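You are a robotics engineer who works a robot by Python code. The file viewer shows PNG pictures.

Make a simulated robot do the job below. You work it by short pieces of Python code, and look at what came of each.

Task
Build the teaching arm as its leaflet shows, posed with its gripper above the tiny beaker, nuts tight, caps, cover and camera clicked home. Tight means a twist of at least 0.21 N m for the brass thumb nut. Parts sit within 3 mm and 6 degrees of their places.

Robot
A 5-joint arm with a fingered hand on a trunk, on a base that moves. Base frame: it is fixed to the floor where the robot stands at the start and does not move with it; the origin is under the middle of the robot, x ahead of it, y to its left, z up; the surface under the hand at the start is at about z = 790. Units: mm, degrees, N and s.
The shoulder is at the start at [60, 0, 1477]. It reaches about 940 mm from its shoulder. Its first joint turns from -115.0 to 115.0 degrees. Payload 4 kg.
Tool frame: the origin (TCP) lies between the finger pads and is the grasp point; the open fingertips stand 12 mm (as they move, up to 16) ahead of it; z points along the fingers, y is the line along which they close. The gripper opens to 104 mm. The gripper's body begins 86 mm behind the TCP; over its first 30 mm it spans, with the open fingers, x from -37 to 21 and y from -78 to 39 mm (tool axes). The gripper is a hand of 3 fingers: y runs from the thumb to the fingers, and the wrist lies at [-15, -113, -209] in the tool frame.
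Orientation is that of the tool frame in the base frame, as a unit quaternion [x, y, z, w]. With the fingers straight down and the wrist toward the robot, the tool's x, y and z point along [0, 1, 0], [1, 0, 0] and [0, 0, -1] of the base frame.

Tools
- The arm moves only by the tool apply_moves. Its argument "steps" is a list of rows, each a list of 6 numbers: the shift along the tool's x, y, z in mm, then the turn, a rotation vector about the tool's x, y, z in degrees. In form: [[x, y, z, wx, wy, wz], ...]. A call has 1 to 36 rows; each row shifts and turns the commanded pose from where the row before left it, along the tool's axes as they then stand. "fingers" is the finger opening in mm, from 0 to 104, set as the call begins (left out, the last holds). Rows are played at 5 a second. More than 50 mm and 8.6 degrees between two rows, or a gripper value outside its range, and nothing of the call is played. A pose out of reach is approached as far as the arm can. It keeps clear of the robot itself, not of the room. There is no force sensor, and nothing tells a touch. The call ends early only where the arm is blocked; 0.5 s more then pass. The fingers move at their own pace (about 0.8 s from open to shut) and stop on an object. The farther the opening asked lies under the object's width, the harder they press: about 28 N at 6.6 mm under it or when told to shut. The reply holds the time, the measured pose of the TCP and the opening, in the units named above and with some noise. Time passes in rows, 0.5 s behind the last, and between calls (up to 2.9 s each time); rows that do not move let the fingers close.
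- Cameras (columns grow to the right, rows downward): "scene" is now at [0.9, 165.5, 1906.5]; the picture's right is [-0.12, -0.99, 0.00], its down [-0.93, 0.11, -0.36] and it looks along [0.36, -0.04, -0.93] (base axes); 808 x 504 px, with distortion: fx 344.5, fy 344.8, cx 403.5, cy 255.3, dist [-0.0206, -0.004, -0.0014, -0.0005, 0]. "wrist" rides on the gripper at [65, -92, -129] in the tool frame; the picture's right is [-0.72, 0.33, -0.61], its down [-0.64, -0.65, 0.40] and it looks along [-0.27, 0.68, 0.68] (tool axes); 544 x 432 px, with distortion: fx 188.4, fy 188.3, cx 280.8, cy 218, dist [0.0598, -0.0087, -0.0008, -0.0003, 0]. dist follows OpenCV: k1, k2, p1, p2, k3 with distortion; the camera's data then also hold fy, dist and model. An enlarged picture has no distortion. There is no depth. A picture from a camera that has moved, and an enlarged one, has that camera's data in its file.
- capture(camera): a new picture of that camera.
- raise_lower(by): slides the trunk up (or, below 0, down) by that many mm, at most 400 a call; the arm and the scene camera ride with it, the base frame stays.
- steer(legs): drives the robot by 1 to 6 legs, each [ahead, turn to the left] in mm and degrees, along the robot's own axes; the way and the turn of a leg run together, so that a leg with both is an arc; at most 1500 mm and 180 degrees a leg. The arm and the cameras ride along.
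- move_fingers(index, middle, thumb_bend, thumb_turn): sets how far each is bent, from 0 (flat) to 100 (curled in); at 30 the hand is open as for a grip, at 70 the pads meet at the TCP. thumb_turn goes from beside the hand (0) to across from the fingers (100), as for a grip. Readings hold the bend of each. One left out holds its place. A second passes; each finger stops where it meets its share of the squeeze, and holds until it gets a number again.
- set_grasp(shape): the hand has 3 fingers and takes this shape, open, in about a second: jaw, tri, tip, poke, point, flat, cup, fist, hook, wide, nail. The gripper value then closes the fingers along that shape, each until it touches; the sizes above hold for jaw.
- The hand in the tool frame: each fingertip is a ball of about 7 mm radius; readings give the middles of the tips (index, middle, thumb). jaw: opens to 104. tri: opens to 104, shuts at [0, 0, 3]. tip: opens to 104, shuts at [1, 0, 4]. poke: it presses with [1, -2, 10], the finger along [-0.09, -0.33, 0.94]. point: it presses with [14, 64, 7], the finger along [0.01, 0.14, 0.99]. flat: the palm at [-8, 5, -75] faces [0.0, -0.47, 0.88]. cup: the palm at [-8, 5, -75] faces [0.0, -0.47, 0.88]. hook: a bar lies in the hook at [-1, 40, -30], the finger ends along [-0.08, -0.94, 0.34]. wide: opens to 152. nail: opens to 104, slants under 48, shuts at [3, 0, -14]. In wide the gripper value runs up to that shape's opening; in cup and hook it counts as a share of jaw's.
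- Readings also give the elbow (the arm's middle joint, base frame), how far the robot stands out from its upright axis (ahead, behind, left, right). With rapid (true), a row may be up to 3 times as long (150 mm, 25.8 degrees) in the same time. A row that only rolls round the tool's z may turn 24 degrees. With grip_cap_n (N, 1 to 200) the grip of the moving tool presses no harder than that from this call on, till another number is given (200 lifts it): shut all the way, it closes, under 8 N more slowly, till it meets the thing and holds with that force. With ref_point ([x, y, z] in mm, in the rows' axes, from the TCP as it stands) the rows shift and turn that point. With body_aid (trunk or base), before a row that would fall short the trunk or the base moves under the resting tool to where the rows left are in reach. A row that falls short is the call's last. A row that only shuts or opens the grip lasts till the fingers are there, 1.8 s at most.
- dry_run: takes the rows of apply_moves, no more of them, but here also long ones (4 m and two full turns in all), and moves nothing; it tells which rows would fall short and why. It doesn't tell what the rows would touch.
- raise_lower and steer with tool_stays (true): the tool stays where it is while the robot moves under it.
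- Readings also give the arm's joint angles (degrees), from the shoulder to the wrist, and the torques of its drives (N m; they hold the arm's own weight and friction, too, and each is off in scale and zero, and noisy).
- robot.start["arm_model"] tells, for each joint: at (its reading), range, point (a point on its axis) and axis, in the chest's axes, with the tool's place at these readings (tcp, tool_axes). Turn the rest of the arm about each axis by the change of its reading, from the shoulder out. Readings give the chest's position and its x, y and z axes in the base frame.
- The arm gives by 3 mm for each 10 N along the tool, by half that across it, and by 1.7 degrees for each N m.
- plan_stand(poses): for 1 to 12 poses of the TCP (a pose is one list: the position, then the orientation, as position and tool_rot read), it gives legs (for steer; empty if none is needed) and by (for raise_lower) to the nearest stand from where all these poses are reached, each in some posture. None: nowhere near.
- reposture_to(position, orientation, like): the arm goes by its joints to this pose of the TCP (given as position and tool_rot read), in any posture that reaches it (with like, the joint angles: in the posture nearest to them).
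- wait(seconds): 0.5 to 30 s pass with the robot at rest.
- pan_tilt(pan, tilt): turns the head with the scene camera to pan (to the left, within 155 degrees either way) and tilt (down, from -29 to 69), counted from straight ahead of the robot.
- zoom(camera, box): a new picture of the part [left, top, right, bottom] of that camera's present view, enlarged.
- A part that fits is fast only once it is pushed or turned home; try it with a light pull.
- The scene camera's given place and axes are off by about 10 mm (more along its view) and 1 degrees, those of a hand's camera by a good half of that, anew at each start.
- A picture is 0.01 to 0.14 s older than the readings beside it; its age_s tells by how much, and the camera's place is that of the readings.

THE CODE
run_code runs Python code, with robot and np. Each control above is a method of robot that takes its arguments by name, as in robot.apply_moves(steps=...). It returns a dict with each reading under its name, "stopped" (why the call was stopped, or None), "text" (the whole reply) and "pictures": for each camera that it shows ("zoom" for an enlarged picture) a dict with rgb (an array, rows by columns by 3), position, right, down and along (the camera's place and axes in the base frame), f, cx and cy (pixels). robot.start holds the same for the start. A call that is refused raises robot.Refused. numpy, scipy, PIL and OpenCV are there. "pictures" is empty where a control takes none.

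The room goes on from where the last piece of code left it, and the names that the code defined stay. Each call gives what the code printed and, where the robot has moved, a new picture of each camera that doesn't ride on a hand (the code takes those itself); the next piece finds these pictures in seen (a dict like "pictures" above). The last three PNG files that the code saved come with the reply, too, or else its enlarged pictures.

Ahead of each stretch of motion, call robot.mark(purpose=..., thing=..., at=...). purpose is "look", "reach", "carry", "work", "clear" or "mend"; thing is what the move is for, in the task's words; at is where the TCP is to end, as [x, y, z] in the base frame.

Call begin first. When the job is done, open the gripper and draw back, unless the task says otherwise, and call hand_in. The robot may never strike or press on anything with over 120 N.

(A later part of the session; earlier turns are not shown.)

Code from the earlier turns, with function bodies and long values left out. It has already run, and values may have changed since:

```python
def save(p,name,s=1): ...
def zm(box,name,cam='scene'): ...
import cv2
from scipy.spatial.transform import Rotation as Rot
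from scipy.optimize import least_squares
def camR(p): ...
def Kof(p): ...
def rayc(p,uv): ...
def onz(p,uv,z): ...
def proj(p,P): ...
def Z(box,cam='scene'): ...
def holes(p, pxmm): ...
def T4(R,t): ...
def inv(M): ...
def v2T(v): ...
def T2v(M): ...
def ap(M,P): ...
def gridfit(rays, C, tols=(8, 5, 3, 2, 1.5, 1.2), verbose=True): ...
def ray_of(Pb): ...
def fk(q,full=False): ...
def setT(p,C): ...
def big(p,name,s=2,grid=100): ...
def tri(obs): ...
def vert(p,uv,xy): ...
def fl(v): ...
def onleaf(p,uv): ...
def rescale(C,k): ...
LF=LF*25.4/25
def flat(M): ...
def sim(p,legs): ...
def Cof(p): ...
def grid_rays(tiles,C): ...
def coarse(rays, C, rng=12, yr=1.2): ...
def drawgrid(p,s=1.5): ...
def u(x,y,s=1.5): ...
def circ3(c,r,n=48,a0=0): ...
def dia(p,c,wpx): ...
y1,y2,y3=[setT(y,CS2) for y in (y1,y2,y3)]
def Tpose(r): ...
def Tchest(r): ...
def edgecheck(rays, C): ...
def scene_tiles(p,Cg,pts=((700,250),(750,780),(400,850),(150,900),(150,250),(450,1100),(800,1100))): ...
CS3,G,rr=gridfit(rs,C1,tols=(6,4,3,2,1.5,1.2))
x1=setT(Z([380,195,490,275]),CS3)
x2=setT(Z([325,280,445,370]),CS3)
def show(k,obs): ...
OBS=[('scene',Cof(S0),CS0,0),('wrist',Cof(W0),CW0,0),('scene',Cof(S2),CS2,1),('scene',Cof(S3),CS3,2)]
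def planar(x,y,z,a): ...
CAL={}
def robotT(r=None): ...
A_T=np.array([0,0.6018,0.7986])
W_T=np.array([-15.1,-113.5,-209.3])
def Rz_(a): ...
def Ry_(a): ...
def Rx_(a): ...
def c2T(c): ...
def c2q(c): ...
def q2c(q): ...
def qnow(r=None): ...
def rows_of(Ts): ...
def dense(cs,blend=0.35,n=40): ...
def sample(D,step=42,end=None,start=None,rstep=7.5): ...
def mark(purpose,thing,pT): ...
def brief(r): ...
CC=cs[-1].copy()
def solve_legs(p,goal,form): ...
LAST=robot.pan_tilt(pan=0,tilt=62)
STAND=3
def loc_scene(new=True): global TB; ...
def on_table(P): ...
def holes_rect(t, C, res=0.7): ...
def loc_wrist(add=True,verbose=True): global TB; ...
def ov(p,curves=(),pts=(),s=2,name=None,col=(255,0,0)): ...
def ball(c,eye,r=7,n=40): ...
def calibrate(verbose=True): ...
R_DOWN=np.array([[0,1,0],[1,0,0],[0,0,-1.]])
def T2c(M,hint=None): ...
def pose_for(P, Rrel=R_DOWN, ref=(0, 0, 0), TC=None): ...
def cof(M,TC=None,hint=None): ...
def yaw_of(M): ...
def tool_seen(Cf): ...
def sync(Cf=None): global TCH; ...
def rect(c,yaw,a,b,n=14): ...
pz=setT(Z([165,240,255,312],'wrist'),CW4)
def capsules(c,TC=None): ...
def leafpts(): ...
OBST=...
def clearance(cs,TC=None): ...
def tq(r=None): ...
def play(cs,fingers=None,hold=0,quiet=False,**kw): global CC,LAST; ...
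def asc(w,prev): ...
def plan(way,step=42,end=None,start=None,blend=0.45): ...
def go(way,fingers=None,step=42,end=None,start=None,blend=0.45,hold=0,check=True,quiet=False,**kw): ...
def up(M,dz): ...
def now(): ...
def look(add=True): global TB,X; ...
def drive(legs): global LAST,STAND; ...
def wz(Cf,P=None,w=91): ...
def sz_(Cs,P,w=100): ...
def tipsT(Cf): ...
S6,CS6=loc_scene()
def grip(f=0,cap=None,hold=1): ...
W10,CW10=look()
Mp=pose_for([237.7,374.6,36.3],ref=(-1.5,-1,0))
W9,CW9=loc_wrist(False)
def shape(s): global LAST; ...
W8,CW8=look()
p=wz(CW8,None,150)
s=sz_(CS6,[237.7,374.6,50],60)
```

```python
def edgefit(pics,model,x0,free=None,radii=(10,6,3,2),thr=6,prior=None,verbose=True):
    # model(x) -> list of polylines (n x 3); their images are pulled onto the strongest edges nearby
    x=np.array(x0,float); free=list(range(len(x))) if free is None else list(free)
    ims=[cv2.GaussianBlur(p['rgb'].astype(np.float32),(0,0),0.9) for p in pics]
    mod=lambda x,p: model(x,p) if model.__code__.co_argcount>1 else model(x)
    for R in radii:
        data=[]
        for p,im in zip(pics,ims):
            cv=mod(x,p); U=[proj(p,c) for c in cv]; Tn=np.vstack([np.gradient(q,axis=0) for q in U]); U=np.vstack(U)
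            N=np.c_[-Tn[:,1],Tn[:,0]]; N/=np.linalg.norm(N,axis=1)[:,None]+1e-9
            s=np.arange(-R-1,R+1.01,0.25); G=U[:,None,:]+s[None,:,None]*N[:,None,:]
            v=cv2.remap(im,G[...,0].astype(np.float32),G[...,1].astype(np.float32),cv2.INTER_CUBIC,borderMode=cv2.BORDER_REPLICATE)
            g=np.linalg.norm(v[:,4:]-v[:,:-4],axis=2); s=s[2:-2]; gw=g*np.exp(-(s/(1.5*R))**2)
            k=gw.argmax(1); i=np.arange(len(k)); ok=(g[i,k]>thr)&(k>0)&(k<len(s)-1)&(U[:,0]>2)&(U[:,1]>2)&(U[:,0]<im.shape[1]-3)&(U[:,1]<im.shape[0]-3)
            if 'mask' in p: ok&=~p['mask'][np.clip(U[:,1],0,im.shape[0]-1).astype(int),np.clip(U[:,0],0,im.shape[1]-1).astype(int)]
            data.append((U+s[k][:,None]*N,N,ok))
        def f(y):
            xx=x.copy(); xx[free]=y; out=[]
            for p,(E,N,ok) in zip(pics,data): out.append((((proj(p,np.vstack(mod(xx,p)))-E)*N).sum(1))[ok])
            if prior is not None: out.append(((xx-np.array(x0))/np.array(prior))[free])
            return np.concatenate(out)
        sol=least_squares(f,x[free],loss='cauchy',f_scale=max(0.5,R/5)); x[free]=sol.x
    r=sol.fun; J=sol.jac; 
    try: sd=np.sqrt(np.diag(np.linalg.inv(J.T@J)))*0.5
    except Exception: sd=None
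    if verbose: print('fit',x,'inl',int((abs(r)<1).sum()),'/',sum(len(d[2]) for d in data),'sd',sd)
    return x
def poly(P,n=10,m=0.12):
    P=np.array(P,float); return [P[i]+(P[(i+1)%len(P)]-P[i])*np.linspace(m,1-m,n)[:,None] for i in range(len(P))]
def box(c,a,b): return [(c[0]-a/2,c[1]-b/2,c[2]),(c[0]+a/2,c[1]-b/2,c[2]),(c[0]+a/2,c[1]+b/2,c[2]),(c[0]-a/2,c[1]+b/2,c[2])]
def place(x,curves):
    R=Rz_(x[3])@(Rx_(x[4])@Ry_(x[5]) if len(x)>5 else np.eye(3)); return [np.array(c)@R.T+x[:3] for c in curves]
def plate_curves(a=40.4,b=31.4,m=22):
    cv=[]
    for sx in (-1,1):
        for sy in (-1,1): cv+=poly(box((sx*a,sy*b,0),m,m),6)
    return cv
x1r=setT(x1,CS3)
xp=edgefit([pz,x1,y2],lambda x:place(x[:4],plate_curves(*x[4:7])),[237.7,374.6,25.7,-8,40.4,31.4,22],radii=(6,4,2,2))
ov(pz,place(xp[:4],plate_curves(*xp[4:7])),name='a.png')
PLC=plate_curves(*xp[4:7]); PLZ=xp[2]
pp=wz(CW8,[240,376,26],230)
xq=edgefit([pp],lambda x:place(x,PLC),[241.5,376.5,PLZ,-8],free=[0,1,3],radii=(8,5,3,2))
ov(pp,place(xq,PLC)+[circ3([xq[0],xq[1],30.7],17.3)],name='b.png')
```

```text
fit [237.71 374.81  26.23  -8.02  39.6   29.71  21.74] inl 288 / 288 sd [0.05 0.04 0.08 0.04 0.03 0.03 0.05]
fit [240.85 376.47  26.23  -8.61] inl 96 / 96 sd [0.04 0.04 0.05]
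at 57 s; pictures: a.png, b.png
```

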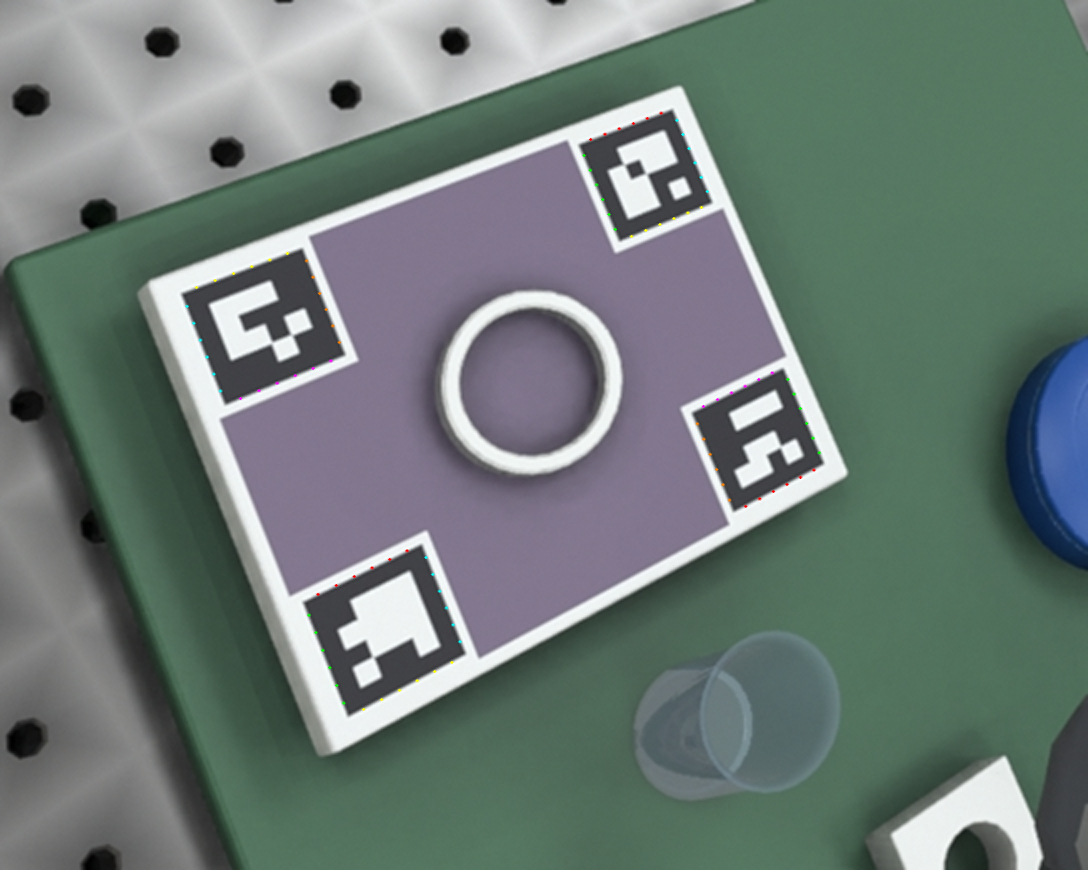

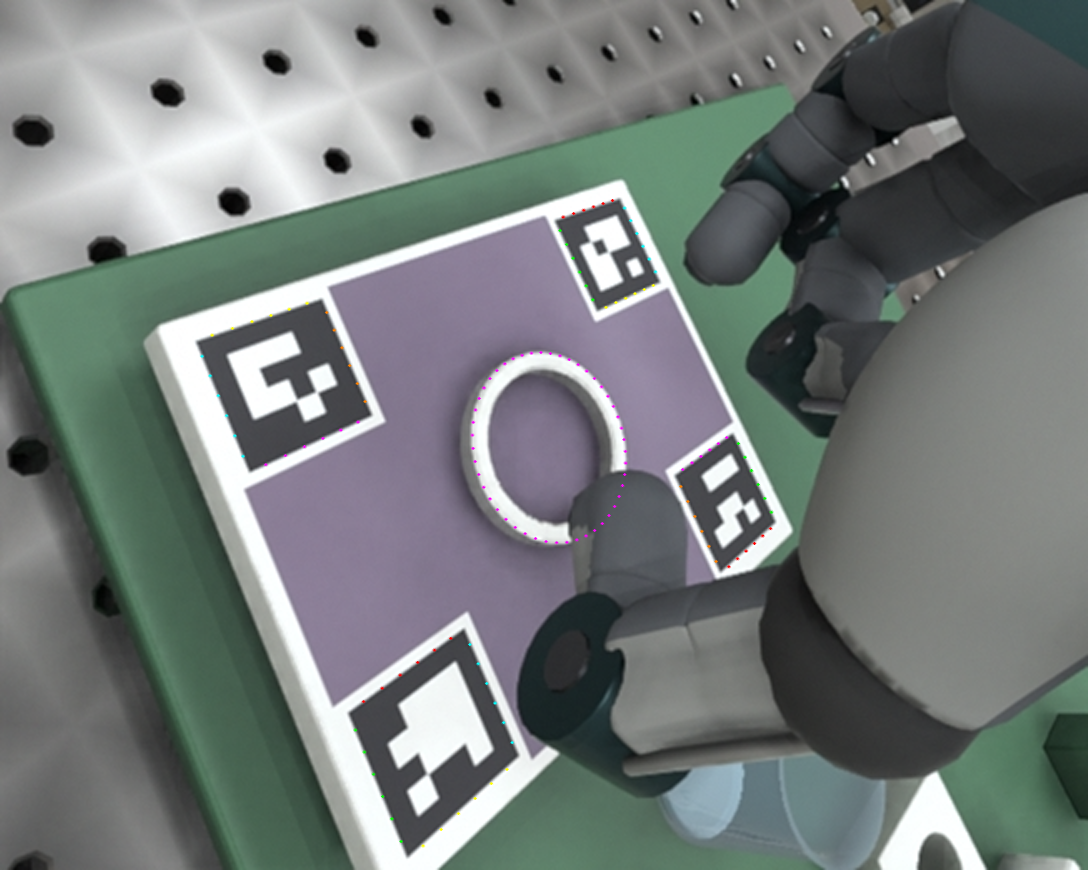

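```python
mark('mend','marker plate',[240.9,376.5,19])
PC=[240.85,376.47]
t0=tq()
Mp=pose_for(PC+[20.5],ref=(1.4,0.2,0)); go([Mp],step=12,start=8,end=3,check=False)
W8,CW8=loc_wrist(False); print(tool_seen(CW8)[:3,3],Mp[:3,3],tq()-t0)
p=wz(CW8,None,130); ov(p,[ball(c,CW8[:3,3]) for c in tipsT(CW8)],name='a.png')
```

```text
t 58.4 rows 4 gap 43.3 dq [-0.04  0.06 -0.15  0.09 -0.3 ] tq [  0.16 -13.8   -3.86  -0.8    0.08] tips [[-0.1, 28.1, -14.2], [-8.9, -3.6, -47.8], [1.0, -28.4, -15.1]]
grid 116 of 131 rms mm 0.18
shift [0.48 0.53] score 1.77 cam moved by [-0.59  0.34 -0.38] [-0.01 -0.04  0.09] span [ 0.  76.2] [355.6 406.4]
[240.26 376.65  20.64] [240.5  377.84  20.5 ] [ 0.27  0.56 -0.2  -0.09  0.02]
at 58 s; pictures: scene, a.png
```

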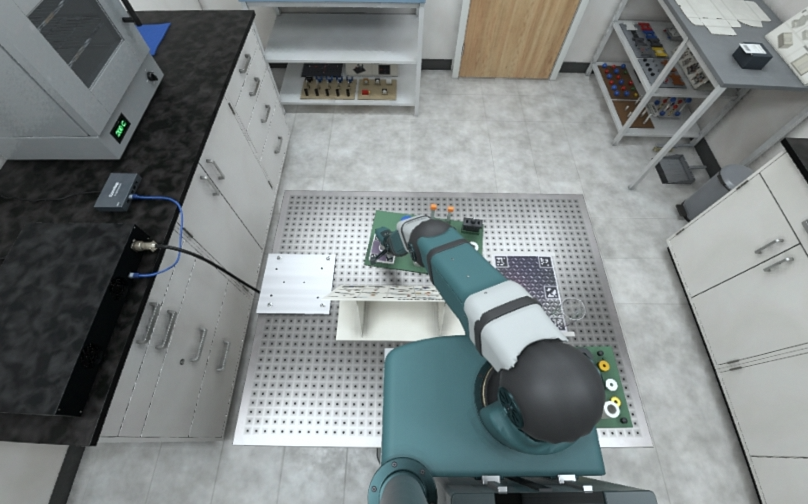

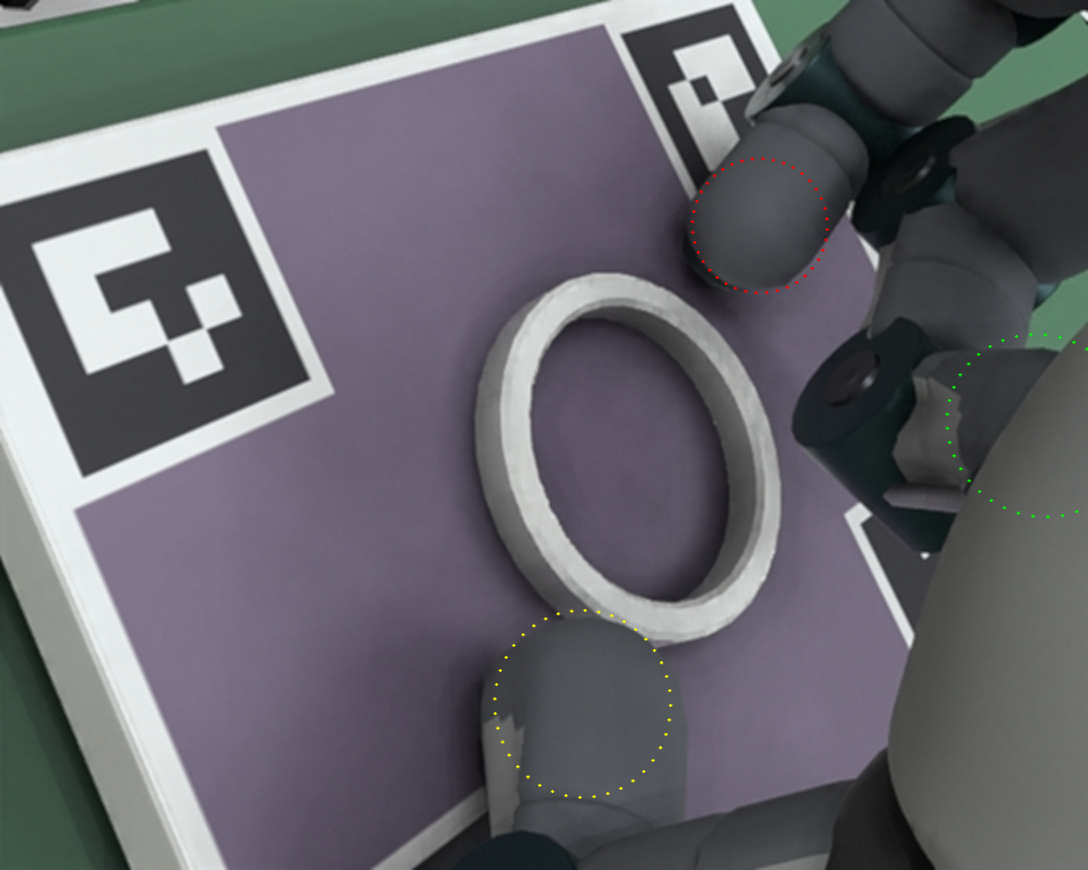

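```python
t0=tq()
Mp=pose_for(PC+[18.3],ref=(0.8,0.0,0)); go([Mp],step=3,start=3,end=2,check=False)
W8,CW8=loc_wrist(False); print(tool_seen(CW8)[:3,3],Mp[:3,3],tq()-t0)
if (tq()-t0)[1]>0.5 or tool_seen(CW8)[2,3]>19.2:
    grip(0,5,hold=5)
    W9,CW9=loc_wrist(False); print(tool_seen(CW9)[:3,3]); p=wz(CW9,None,130); ov(p,[ball(c,CW9[:3,3]) for c in tipsT(CW9)],name='a.png')
```

```text
t 58.9 rows 1 gap 43.4 dq [ 0.02  0.02  0.05 -0.07 -0.3 ] tq [ -0.47 -13.57  -3.41  -0.59   0.1 ] tips [[-0.1, 28.1, -14.2], [-8.9, -3.6, -47.8], [1.0, -28.4, -15.1]]
grid 115 of 131 rms mm 0.17
shift [-0.71 -0.54] score 1.76 cam moved by [-0.65 -0.27  0.39] [-0.06 -0.07 -0.01] span [ 0.  76.2] [355.6 406.4]
[239.75 376.4   18.96] [240.55 377.21  18.3 ] [-0.63  0.23  0.45  0.21  0.02]
at 59 s; pictures: scene, 219_zoom.png, 220_zoom.png, 221_zoom.png
```

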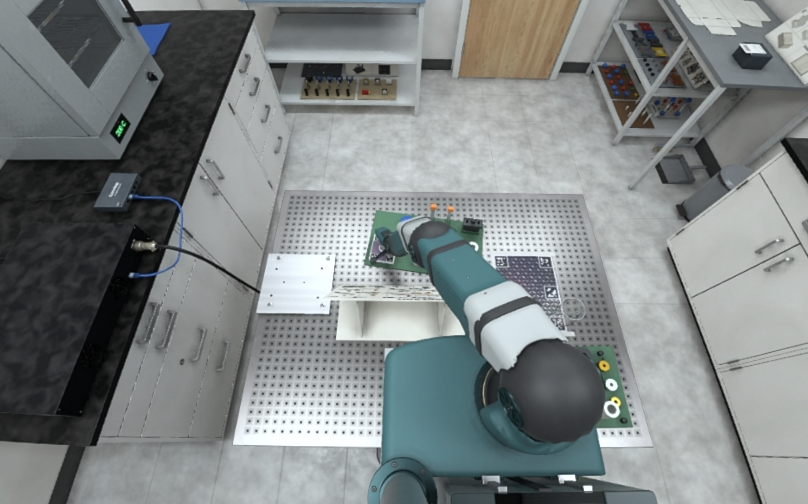

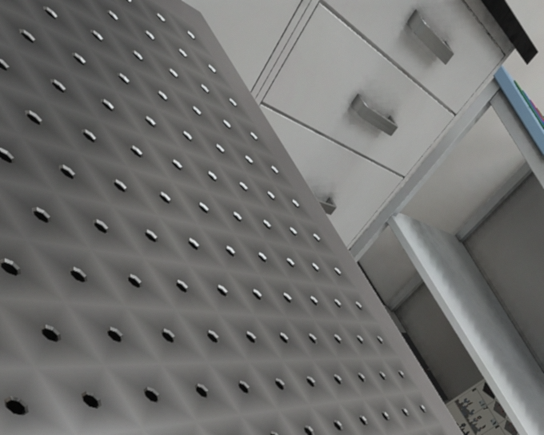

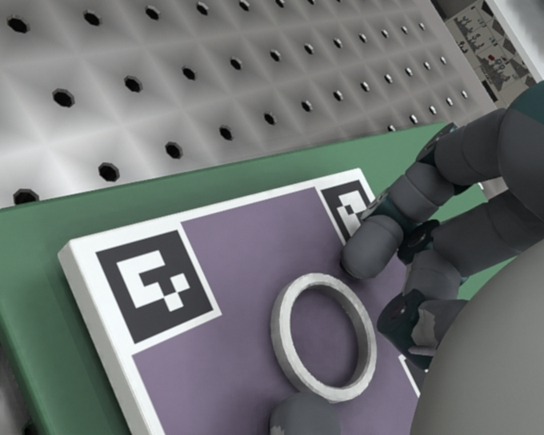

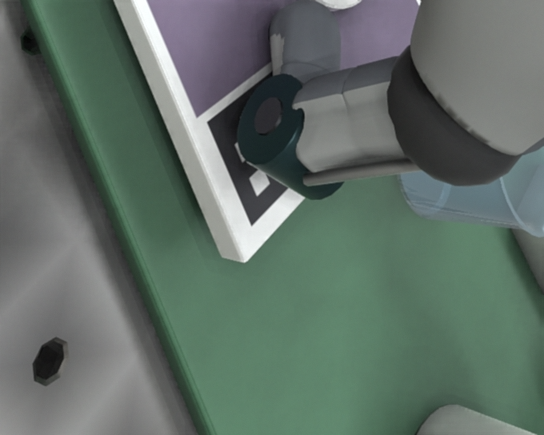

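```python
Mp=pose_for(PC+[17.6],ref=(0.3,0.0,0)); go([Mp],step=3,start=3,end=2,check=False,fingers=0,grip_cap_n=5.,hold=6)
W9,CW9=loc_wrist(False); print(tool_seen(CW9)[:3,3]); p=wz(CW9,None,130); ov(p,[ball(c,CW9[:3,3]) for c in tipsT(CW9)],name='a.png')
```

```text
t 60.6 rows 7 gap 30.1 dq [-0.03 -0.07  0.15 -0.08 -0.2 ] tq [ -0.25 -12.94  -3.33  -0.45   0.03] tips [[2.9, 22.1, -14.4], [-9.0, -4.2, -55.3], [3.0, -23.0, -15.2]]
grid 112 of 127 rms mm 0.18
shift [-0.63  0.9 ] score 1.81 cam moved by [-0.5   0.72  0.12] [ 0.03  0.01 -0.02] span [ 0.  76.2] [355.6 406.4]
[240.71 375.84  18.63]
at 61 s; pictures: scene, a.png
```

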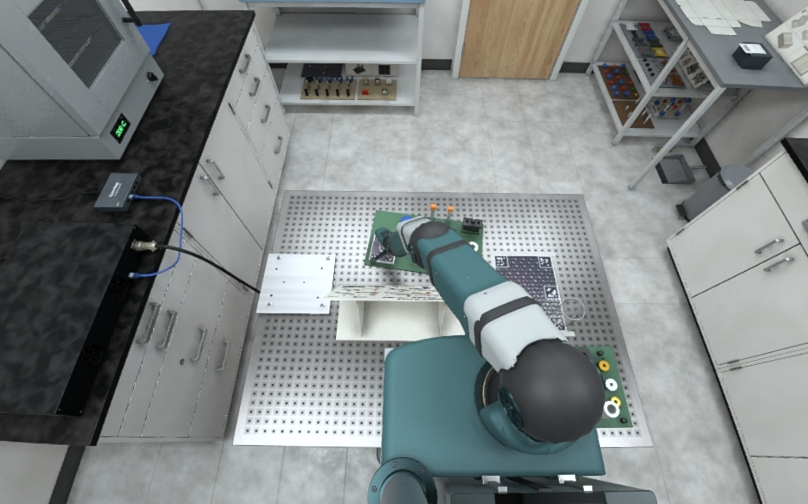

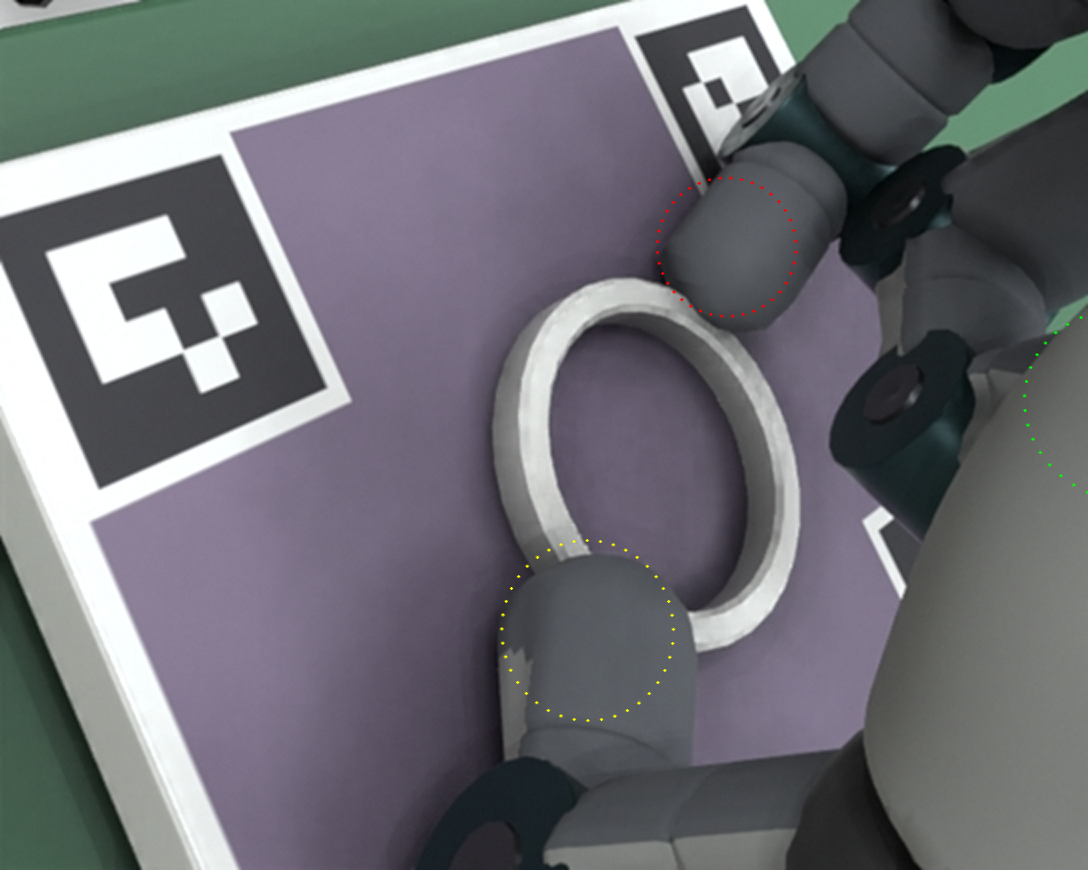

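```python
mark('carry','marker plate',[668.5,530.4,12])
go([up(now(),12)],step=6,start=3,end=3,check=False,hold=2)
W10,CW10=look(); pp=wz(CW10,[240,376,36],250); print(tool_seen(CW10)[:3,3])
xq=edgefit([pp],lambda x:place(x,PLC),[240.85,376.47,PLZ+11,-8.6,0,0],radii=(12,8,5,3,2))
ov(pp,place(xq,PLC),name='a.png')
```

```text
t 61.7 rows 5 gap 29.3 dq [-0.03  0.08 -0.13  0.05 -0.2 ] tq [  0.31 -14.58  -4.34  -0.77   0.03] tips [[2.9, 22.1, -14.4], [-8.3, -3.4, -57.1], [3.0, -23.0, -15.2]]
grid 132 of 153 rms mm 0.21
shift [0.71 0.35] score 1.75 cam moved by [0.56 0.63 0.26] [-0.04 -0.05  0.06] span [ 0.  50.8] [355.6 406.4]
sync shift [ 2.18  0.3  -0.43] rot [0.21 0.06 0.22]
[240.49 376.09  29.23]
fit [241.09 377.04  35.42  -8.7   -1.08  -1.16] inl 62 / 96 sd [0.08 0.04 0.09 0.06 0.16 0.11]
at 62 s; pictures: scene, a.png
```

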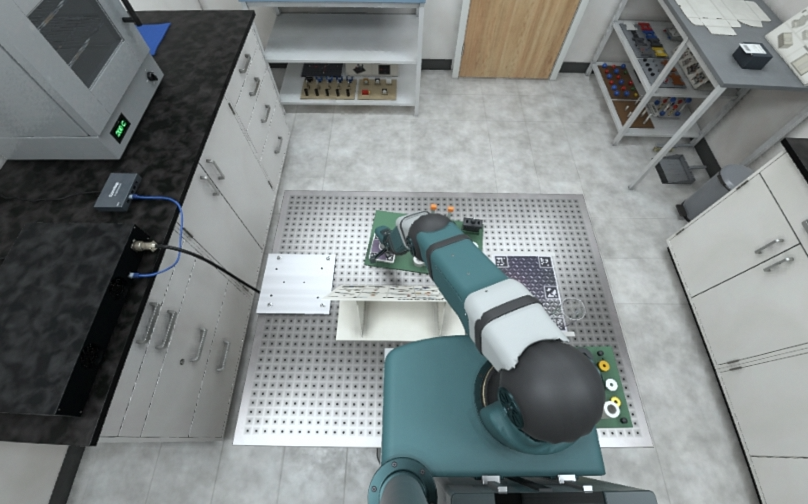

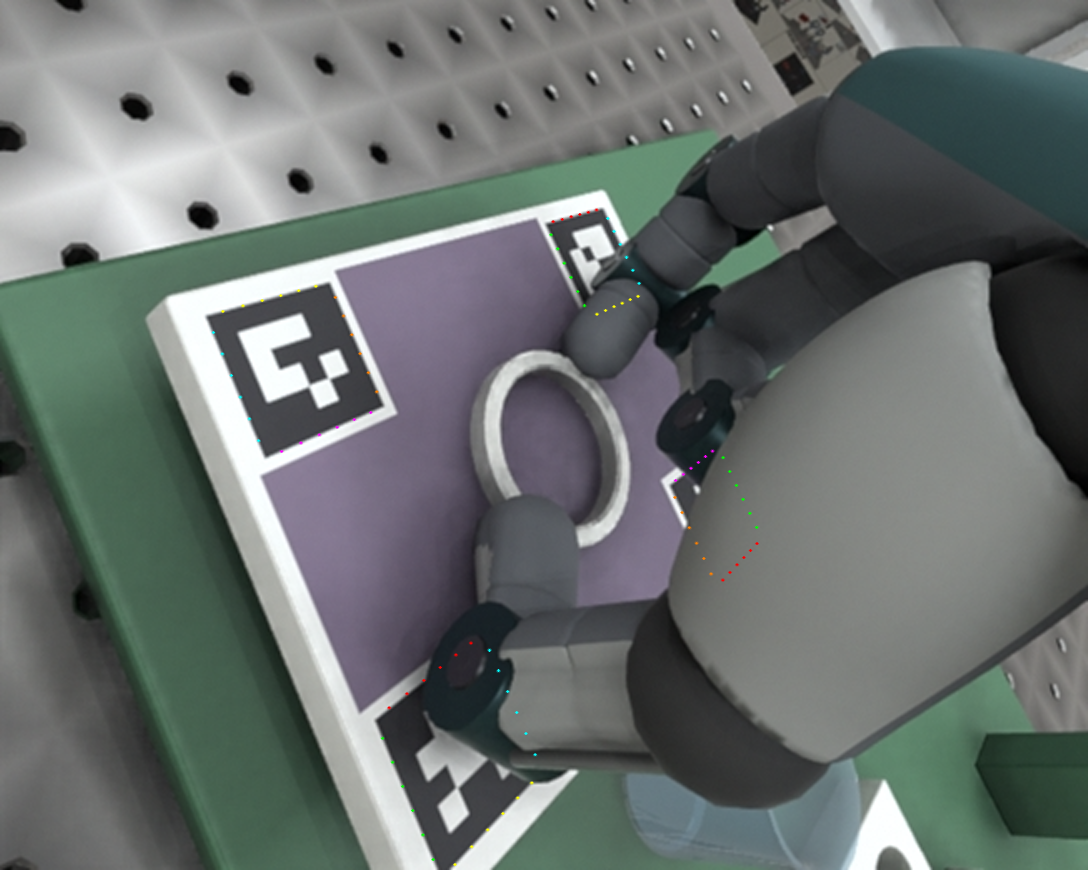

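```python
def inhand(x,Cf): return inv(tool_seen(Cf))@T4(Rz_(x[3])@Rx_(x[4])@Ry_(x[5]),x[:3])
print(T2v(inhand(xq,CW10))[3:])
LAST=robot.wait(seconds=1.5); print(LAST['clock'],LAST['finger_gap'],LAST['fingertips'])
W11,CW11=loc_wrist(False); pp=wz(CW11,[240,376,36],250)
xq2=edgefit([pp],lambda x:place(x,PLC),xq,radii=(5,3,2)); print(T2v(inhand(xq2,CW11))[3:])
save(wz(CW11,None,110),'a.png',2)
```

```text
[-0.68 -0.92 -6.18]
63.2 29.3 [[2.9, 22.1, -14.4], [-8.3, -3.4, -57.1], [3.0, -23.0, -15.2]]
grid 129 of 149 rms mm 0.19
shift [0.54 0.3 ] score 1.77 cam moved by [0.45 0.5  0.26] [-0.03 -0.05  0.06] span [ 0.  50.8] [355.6 381. ]
fit [240.82 376.97  35.44  -8.71  -1.25  -0.99] inl 60 / 96 sd [0.08 0.04 0.1  0.06 0.15 0.1 ]
[-0.64 -0.94 -6.08]
at 63 s; pictures: scene, a.png
```

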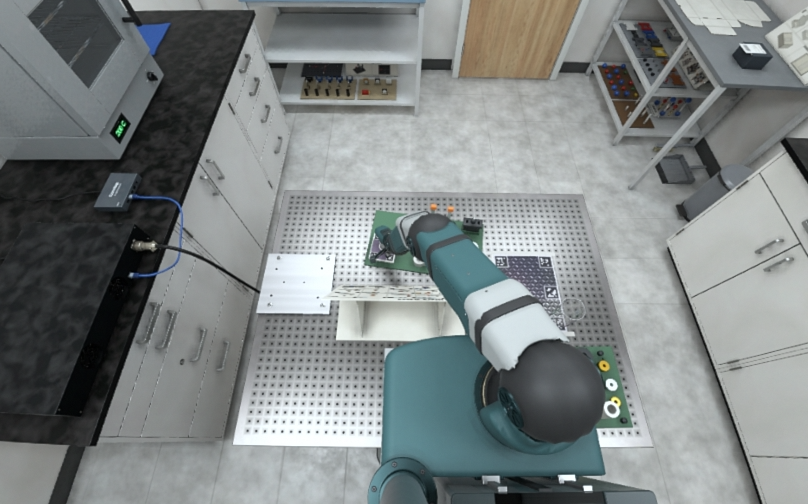

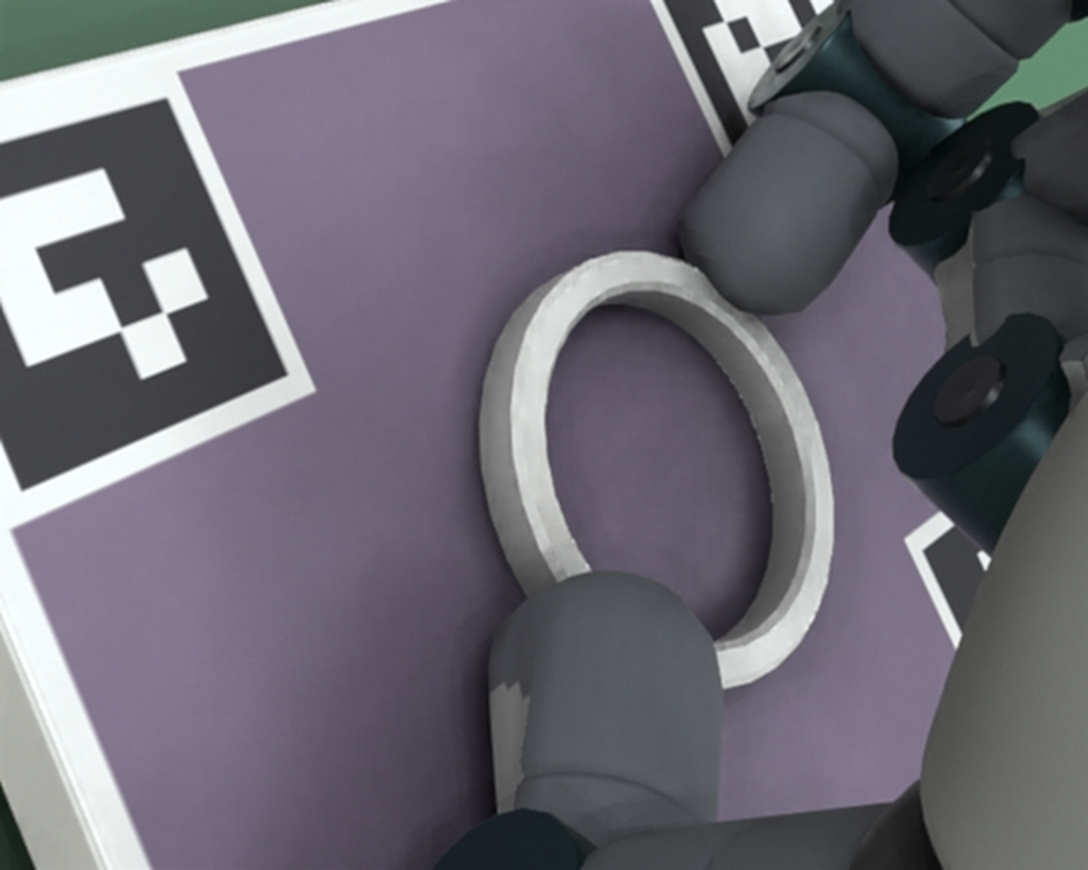

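```python
H=inhand(xq2,CW11)     # plate in the tool frame
def chest_at(p): return planar(p[0],p[1],TCH[2,3],np.radians(p[2]))
def stand_for(Mtool,d):
    # where the shoulder's axis must stand so that the arm takes this tool pose, d behind the wrist
    a=Mtool[:3,:3]@A_T; a=a[:2]/np.linalg.norm(a[:2]); return ap(Mtool,W_T)[:2]-a*d
def legs_to(goal_sh,head,form,v0):
    p=robotT()
    def f(v):
        e=sim(p,form(v))[-1]; h=np.radians(e[2]); return np.r_[e[0]+60*np.cos(h)-goal_sh[0],e[1]+60*np.sin(h)-goal_sh[1],[] if head is None else [(e[2]-head+180)%360-180]]
    s=least_squares(f,v0); assert abs(s.fun).max()<0.5,s.fun
    return [[float(a),float(b)] for a,b in form(s.x)]
def base_check(legs,p=None):
    p=robotT() if p is None else p
    pts=sim(p,[[a/20,t/20] for a,t in legs for _ in range(20)]); m={'leg':1e9,'column':1e9,'bench':1e9}
    for x,y,h in pts:
        for (x0,x1,y0,y1) in ((700,787,100,192),(700,787,950,1045)):
            m['leg']=min(m['leg'],np.hypot(max(x0-x,0,x-x1),max(y0-y,0,y-y1))-297)
        col=np.array([[-48,130],[-48,-130],[-175,130],[-175,-130]])@Rz_(h)[:2,:2].T+[x,y]
        m['column']=min(m['column'],col[:,0].min()-876); m['bench']=min(m['bench'],1612-x-297,1568-col[:,0].max())
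    return {k:round(v) for k,v in m.items()},pts[-1]
Mq=planar(668.5,530.4,22,np.radians(0.2))@inv(H); Rl=Rz_(yaw_of(Mq))@R_DOWN; Mq=T4(Rl,np.array([668.5,530.4,22])-Rl@H[:3,3])
g=stand_for(Mq,315); print(yaw_of(Mq),g)
legs=legs_to(g,200,lambda v:[[v[0],v[1]],[v[0],v[2]]],[-150,50,-30]); print(legs,base_check(legs))
c1=cof(up(now(),200)); c2=CC.copy(); c2[1]=330; c2[2]=CC[2]+305
go([up(now(),60),c1,c2],step=28,start=8,end=8,blend=0.5)
W11,CW11=loc_wrist(False); print(now()[:3,3]); save(W11,'a.png',1.5)
```

```text
211.5214928572035 [1025.41  766.27]
[[-146.91890854971467, 61.8428656098269], [-146.91890854971467, -42.17841551345503]] ({'leg': 8, 'column': 5, 'bench': 233}, array([1081.79,  786.79, -160.  ]))
clear {'leaflet': (74, 'cam')}
t 66.8 rows 16 gap 29.3 dq [-0.03  0.22 -0.01 -0.21 -0.1 ] tq [ -0.57 -10.88  -1.93  -0.8    0.14] tips [[1.4, 20.6, -14.2], [-8.3, -3.4, -57.1], [1.6, -23.2, -14.8]]
grid 375 of 437 rms mm 0.20
shift [-0.99  0.54] score 1.80 cam moved by [ 0.66 -0.06 -0.74] [ 0.    0.18 -0.05] span [-0.  0.] [ 381. 1143.]
[389.48 437.51 334.23]
at 67 s; pictures: scene, a.png
```

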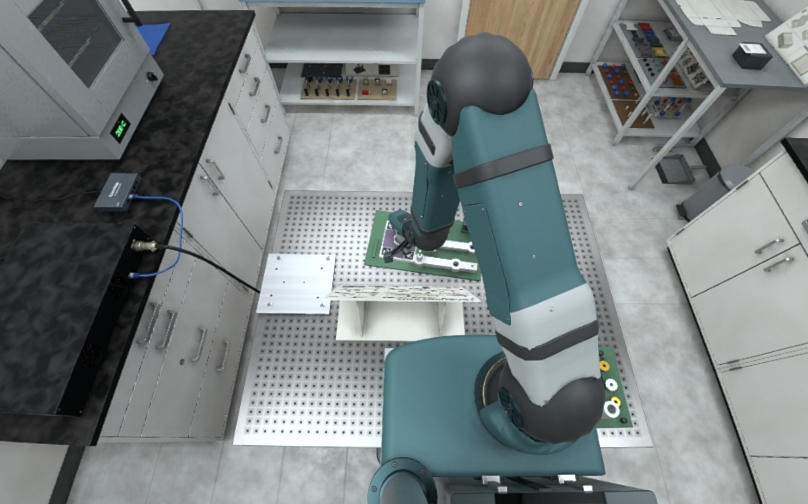

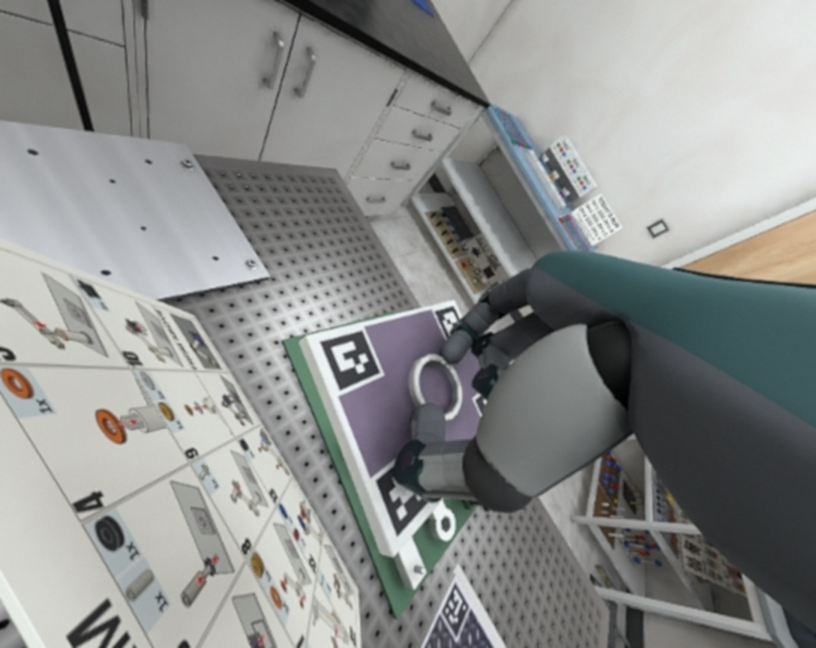

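```python
from scipy.optimize import minimize
def find_legs(goal_fn,head_rng,n=2,tries=30,seed=0,lenw=0.05,turnw=0.15,want=28,x0=None):
    # goal_fn(shoulder xy, heading) -> residuals in mm
    rng=np.random.default_rng(seed); p=robotT(); best=None
    def fastcheck(legs):
        pts=np.vstack([[p],sim(p,[[a/8,t/8] for a,t in legs for _ in range(8)])]); x,y,h=pts.T; h=np.radians(h)
        lg=np.minimum(*[np.hypot(np.maximum(0,np.maximum(700-x,x-787)),np.maximum(0,np.maximum(y0-y,y-y1))) for y0,y1 in ((100,192),(950,1045))])-297
        cx=np.array([x+a*np.cos(h)-b*np.sin(h) for a,b in ((-48,130),(-48,-130),(-175,130),(-175,-130))])
        return np.r_[lg,cx.min(0)-876,1612-x-297,1568-cx.max(0)],pts[-1]
    def f(v):
        legs=v.reshape(-1,2); m,e=fastcheck(legs); h=np.radians(e[2]); sh=e[:2]+60*np.array([np.cos(h),np.sin(h)]); hh=e[2]%360
        return np.r_[np.array(goal_fn(sh,hh))*3,max(0,head_rng[0]-hh,hh-head_rng[1])*5,np.maximum(0,want-m),legs[:,0]*lenw,legs[:,1]*turnw]
    for i in range(tries):
        v=np.c_[rng.uniform(-400,400,n),rng.uniform(-60,60,n)].ravel() if (x0 is None or i) else np.ravel(x0).astype(float)
        s=least_squares(f,v,x_scale=np.tile([5,1],n),max_nfev=150)
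        if best is None or s.cost<best.cost: best=s
    legs=best.x.reshape(-1,2); print('legs',legs.round(1).tolist(),base_check(legs),'miss',best.fun[:2]/3)
    return legs
def on_ray(M,d0,d1):
    W=ap(M,W_T)[:2]; a=(M[:3,:3]@A_T)[:2]; a/=np.linalg.norm(a)
    def g(sh,h): v=W-sh; d=v@a; return [v[0]*a[1]-v[1]*a[0],0.3*max(0,d0-d,d-d1)]
    return g
legs=find_legs(on_ray(Mq,290,380),(195,220))
def lf_pt(a,b): return LF[0]+a*(LF[1]-LF[0])+b*(LF[3]-LF[0])
def rect_leaf(p,a0,a1,b0,b1,w=900):
    h=int(w*(b1-b0)*298/((a1-a0)*420)); src=proj(p,np.array([lf_pt(a0,b1),lf_pt(a1,b1),lf_pt(a1,b0),lf_pt(a0,b0)])).astype(np.float32)
    return cv2.warpPerspective(p['rgb'],cv2.getPerspectiveTransform(src,np.float32([[0,0],[w,0],[w,h],[0,h]])),(w,h),flags=cv2.INTER_CUBIC)
ims=[]
for a,b in ((0.115,0.17),(0.305,0.17),(0.5,0.17),(0.69,0.17),(0.88,0.46),(0.5,0.46)):
    t=wz(CW11,lf_pt(a,b),110); ims.append(cv2.resize(rect_leaf(t,a-0.1,a+0.1,b-0.15,b+0.15,520),(520,550)))
save(np.vstack([np.hstack(ims[:3]),np.hstack(ims[3:])]),'a.png')
```

```text
legs [[-187.5, 57.2], [-175.8, -17.5]] ({'leg': 27, 'column': 28, 'bench': 188}, array([1126.95,  838.73, -139.96])) miss [0.2  0.03]
at 67 s; pictures: a.png
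```

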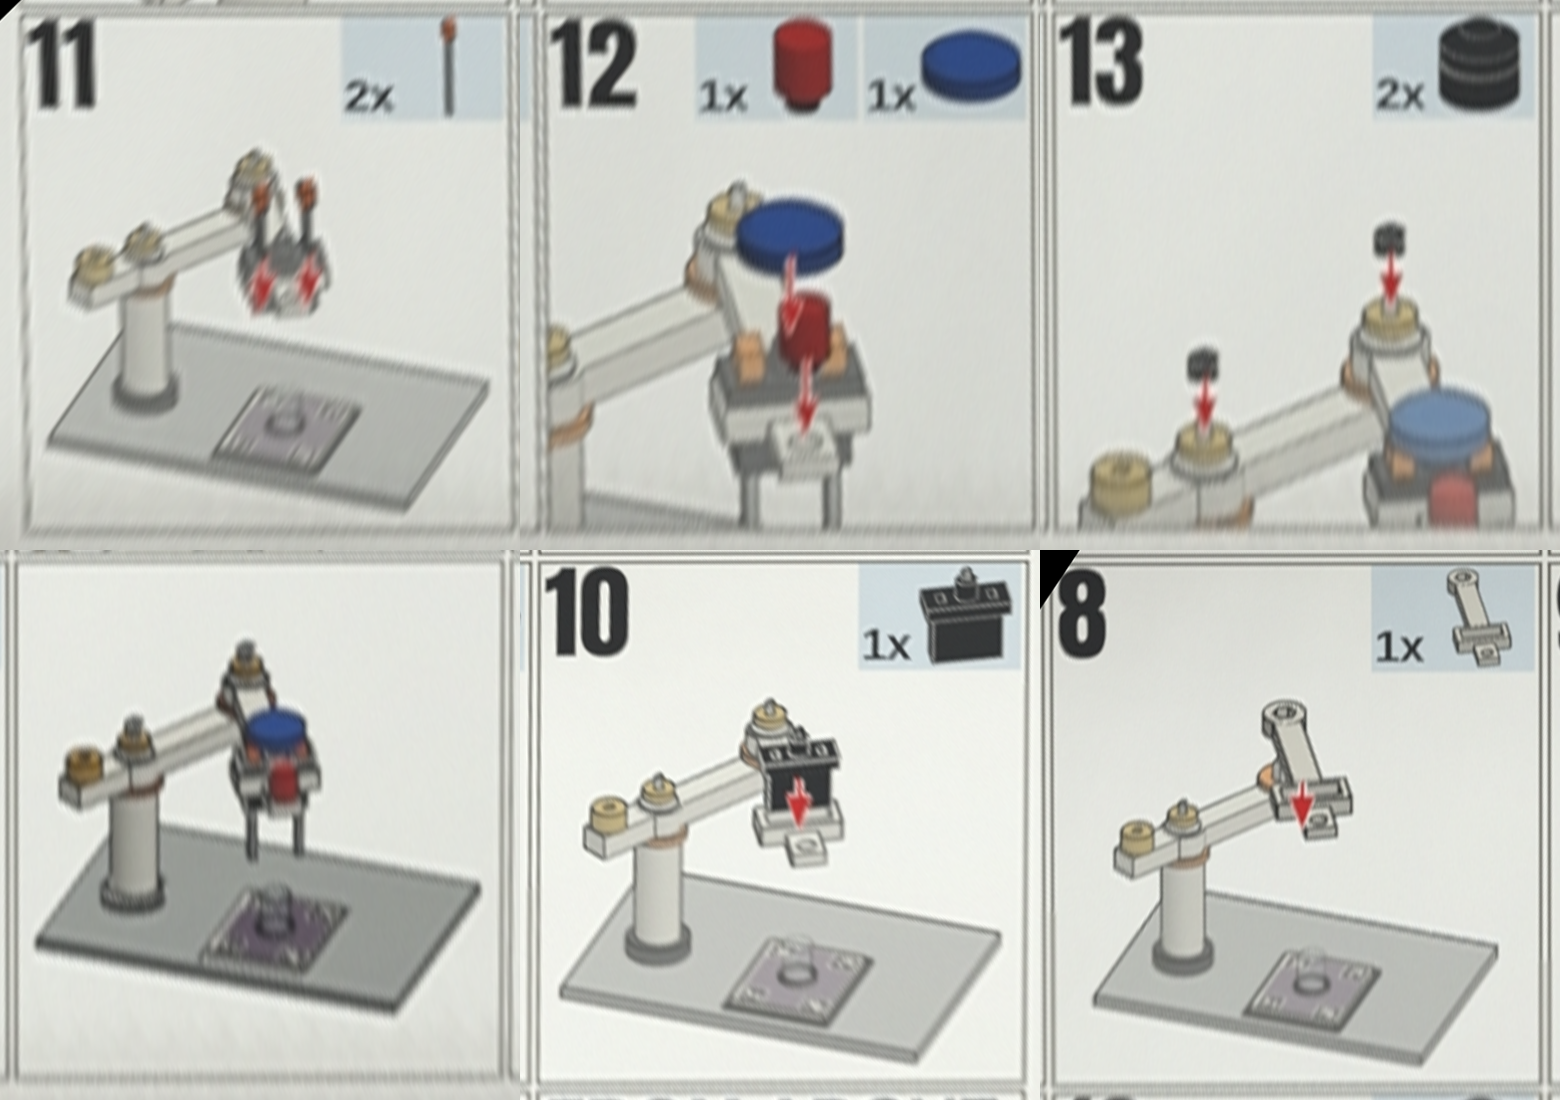

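```python
mark('carry','marker plate',[668.5,530.4,12])
drive(legs)
def relocate():
    global CS
    S,CS=loc_scene(); OBS.append(('scene',Cof(S),CS,STAND)); calibrate(False)
    globals()['TB']=CAL['TB'][STAND]
    p,Cf=look(); print('robot',robotT(),'res',CAL['res'][-2:]); return p,Cf
W12,CW12=relocate(); save(W12,'a.png',1.5)
def x_of(M):
    e=Rot.from_matrix(M[:3,:3]).as_euler('ZXY',degrees=True); return np.r_[M[:3,3],e]
pp=wz(CW12,None,250); xq=edgefit([pp],lambda x:place(x,PLC),x_of(tool_seen(CW12)@H),radii=(12,8,5,3,2)); ov(pp,place(xq,PLC),name='b.png')
print(T2v(H),T2v(inhand(xq,CW12)))
```

```text
t 71.2 None {} [1118.97  839.4  -139.55]
grid 548 of 1370 rms mm 0.22
shift [-0.66 -1.15] score 0.91 {'near': (28, 0), 'far': (20, 0), 'right': (17, 0), 'left': (30, 0)}
grid 87 of 174 rms mm 0.21
shift [0.66 0.41] score 1.07 cam moved by [ 0.69  2.05 -0.69] [-0.11  0.06  0.13] span [381.   0.] [838.2 685.8]
sync shift [ 1.57 -0.91 -2.15] rot [-0.12  0.11  0.02]
robot [1119.04  839.02 -139.54] res [[ 0.01 -0.02 -0.03  0.85  1.03 -0.44]
 [-0.12 -0.04  0.02  0.41 -0.51 -0.18]]
fit [883.74 399.69 338.91  31.4   -2.44  -1.37] inl 63 / 96 sd [0.08 0.05 0.1  0.06 0.14 0.1 ]
[ 2.73 -1.53 -0.04 -0.64 -0.94 -6.08] [ 2.72 -1.53 -0.07 -0.48 -0.83 -5.2 ]
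at 71 s; pictures: scene, a.png, b.png
```

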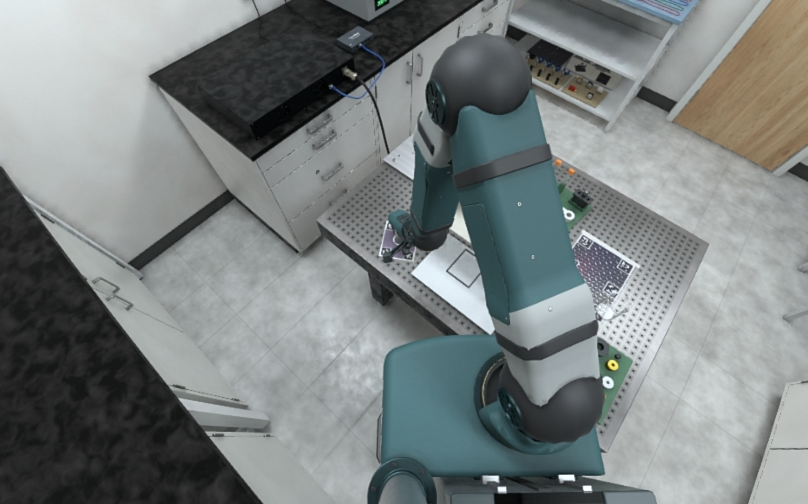

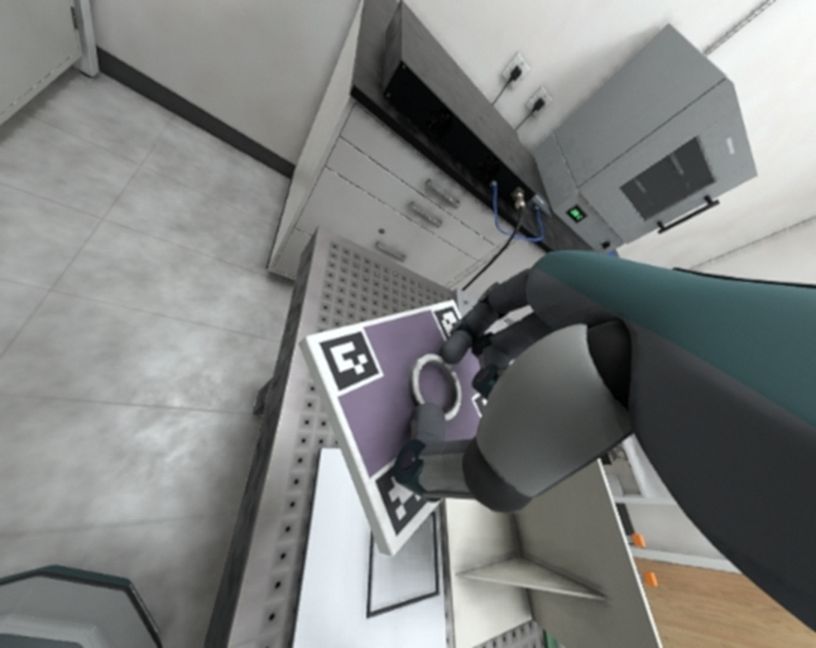

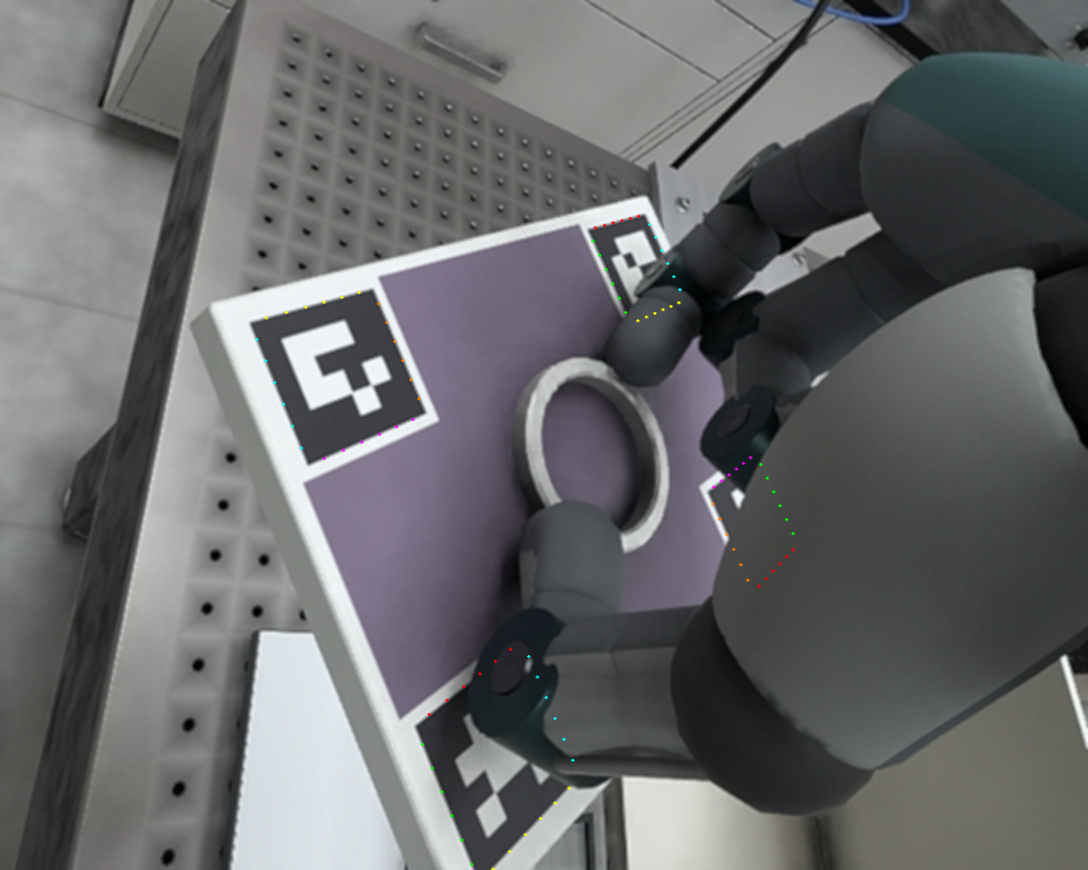

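```python
H=inhand(xq,CW12)
fz=wz(CW12,[668,530,18],150)
def frame_curves(x): return place(x[:4],poly(box((0,0,0),x[4],x[5]),12)+poly(box((0,0,0),x[6],x[7]),12))
xf=edgefit([fz,x2,y3],frame_curves,[668.6,530.5,18,0.1,118.7,99.8,111,92],radii=(4,3,2,1.5))
ov(fz,frame_curves(xf),name='a.png')
def obj_pose(P,H,Rrel=R_DOWN): return pose_for(P,Rrel,ref=H[:3,3])
Mq=obj_pose([xf[0],xf[1],22+22],H); print('plate there',x_of(Mq@H))
cs=plan([up(Mq,150),Mq],step=28,start=8,end=5,blend=0.5)
corn=np.array(box((0,0,-8),108,90)); m=1e9
for c in cs:
    P=ap(TCH@c2T(c)@H,np.vstack(poly(corn,10,0))); m=min(m,min(np.linalg.norm(P[:,None]-O[None],axis=2).min() for O in OBST.values()))
print('plate clearance',m,clearance(cs))
```

```text
fit [668.7  530.39  16.77   0.03 122.04 101.31 109.78  90.15] inl 242 / 288 sd [0.09 0.05 0.14 0.07 0.13 0.14 0.14 0.14]
plate there [668.7  530.39  44.     0.61  -2.39  -1.53]
plate clearance 95.0698291062771 {'leaflet': (99, 'palm'), 'post': (48, 'wrist')}
at 71 s; pictures: a.png
```

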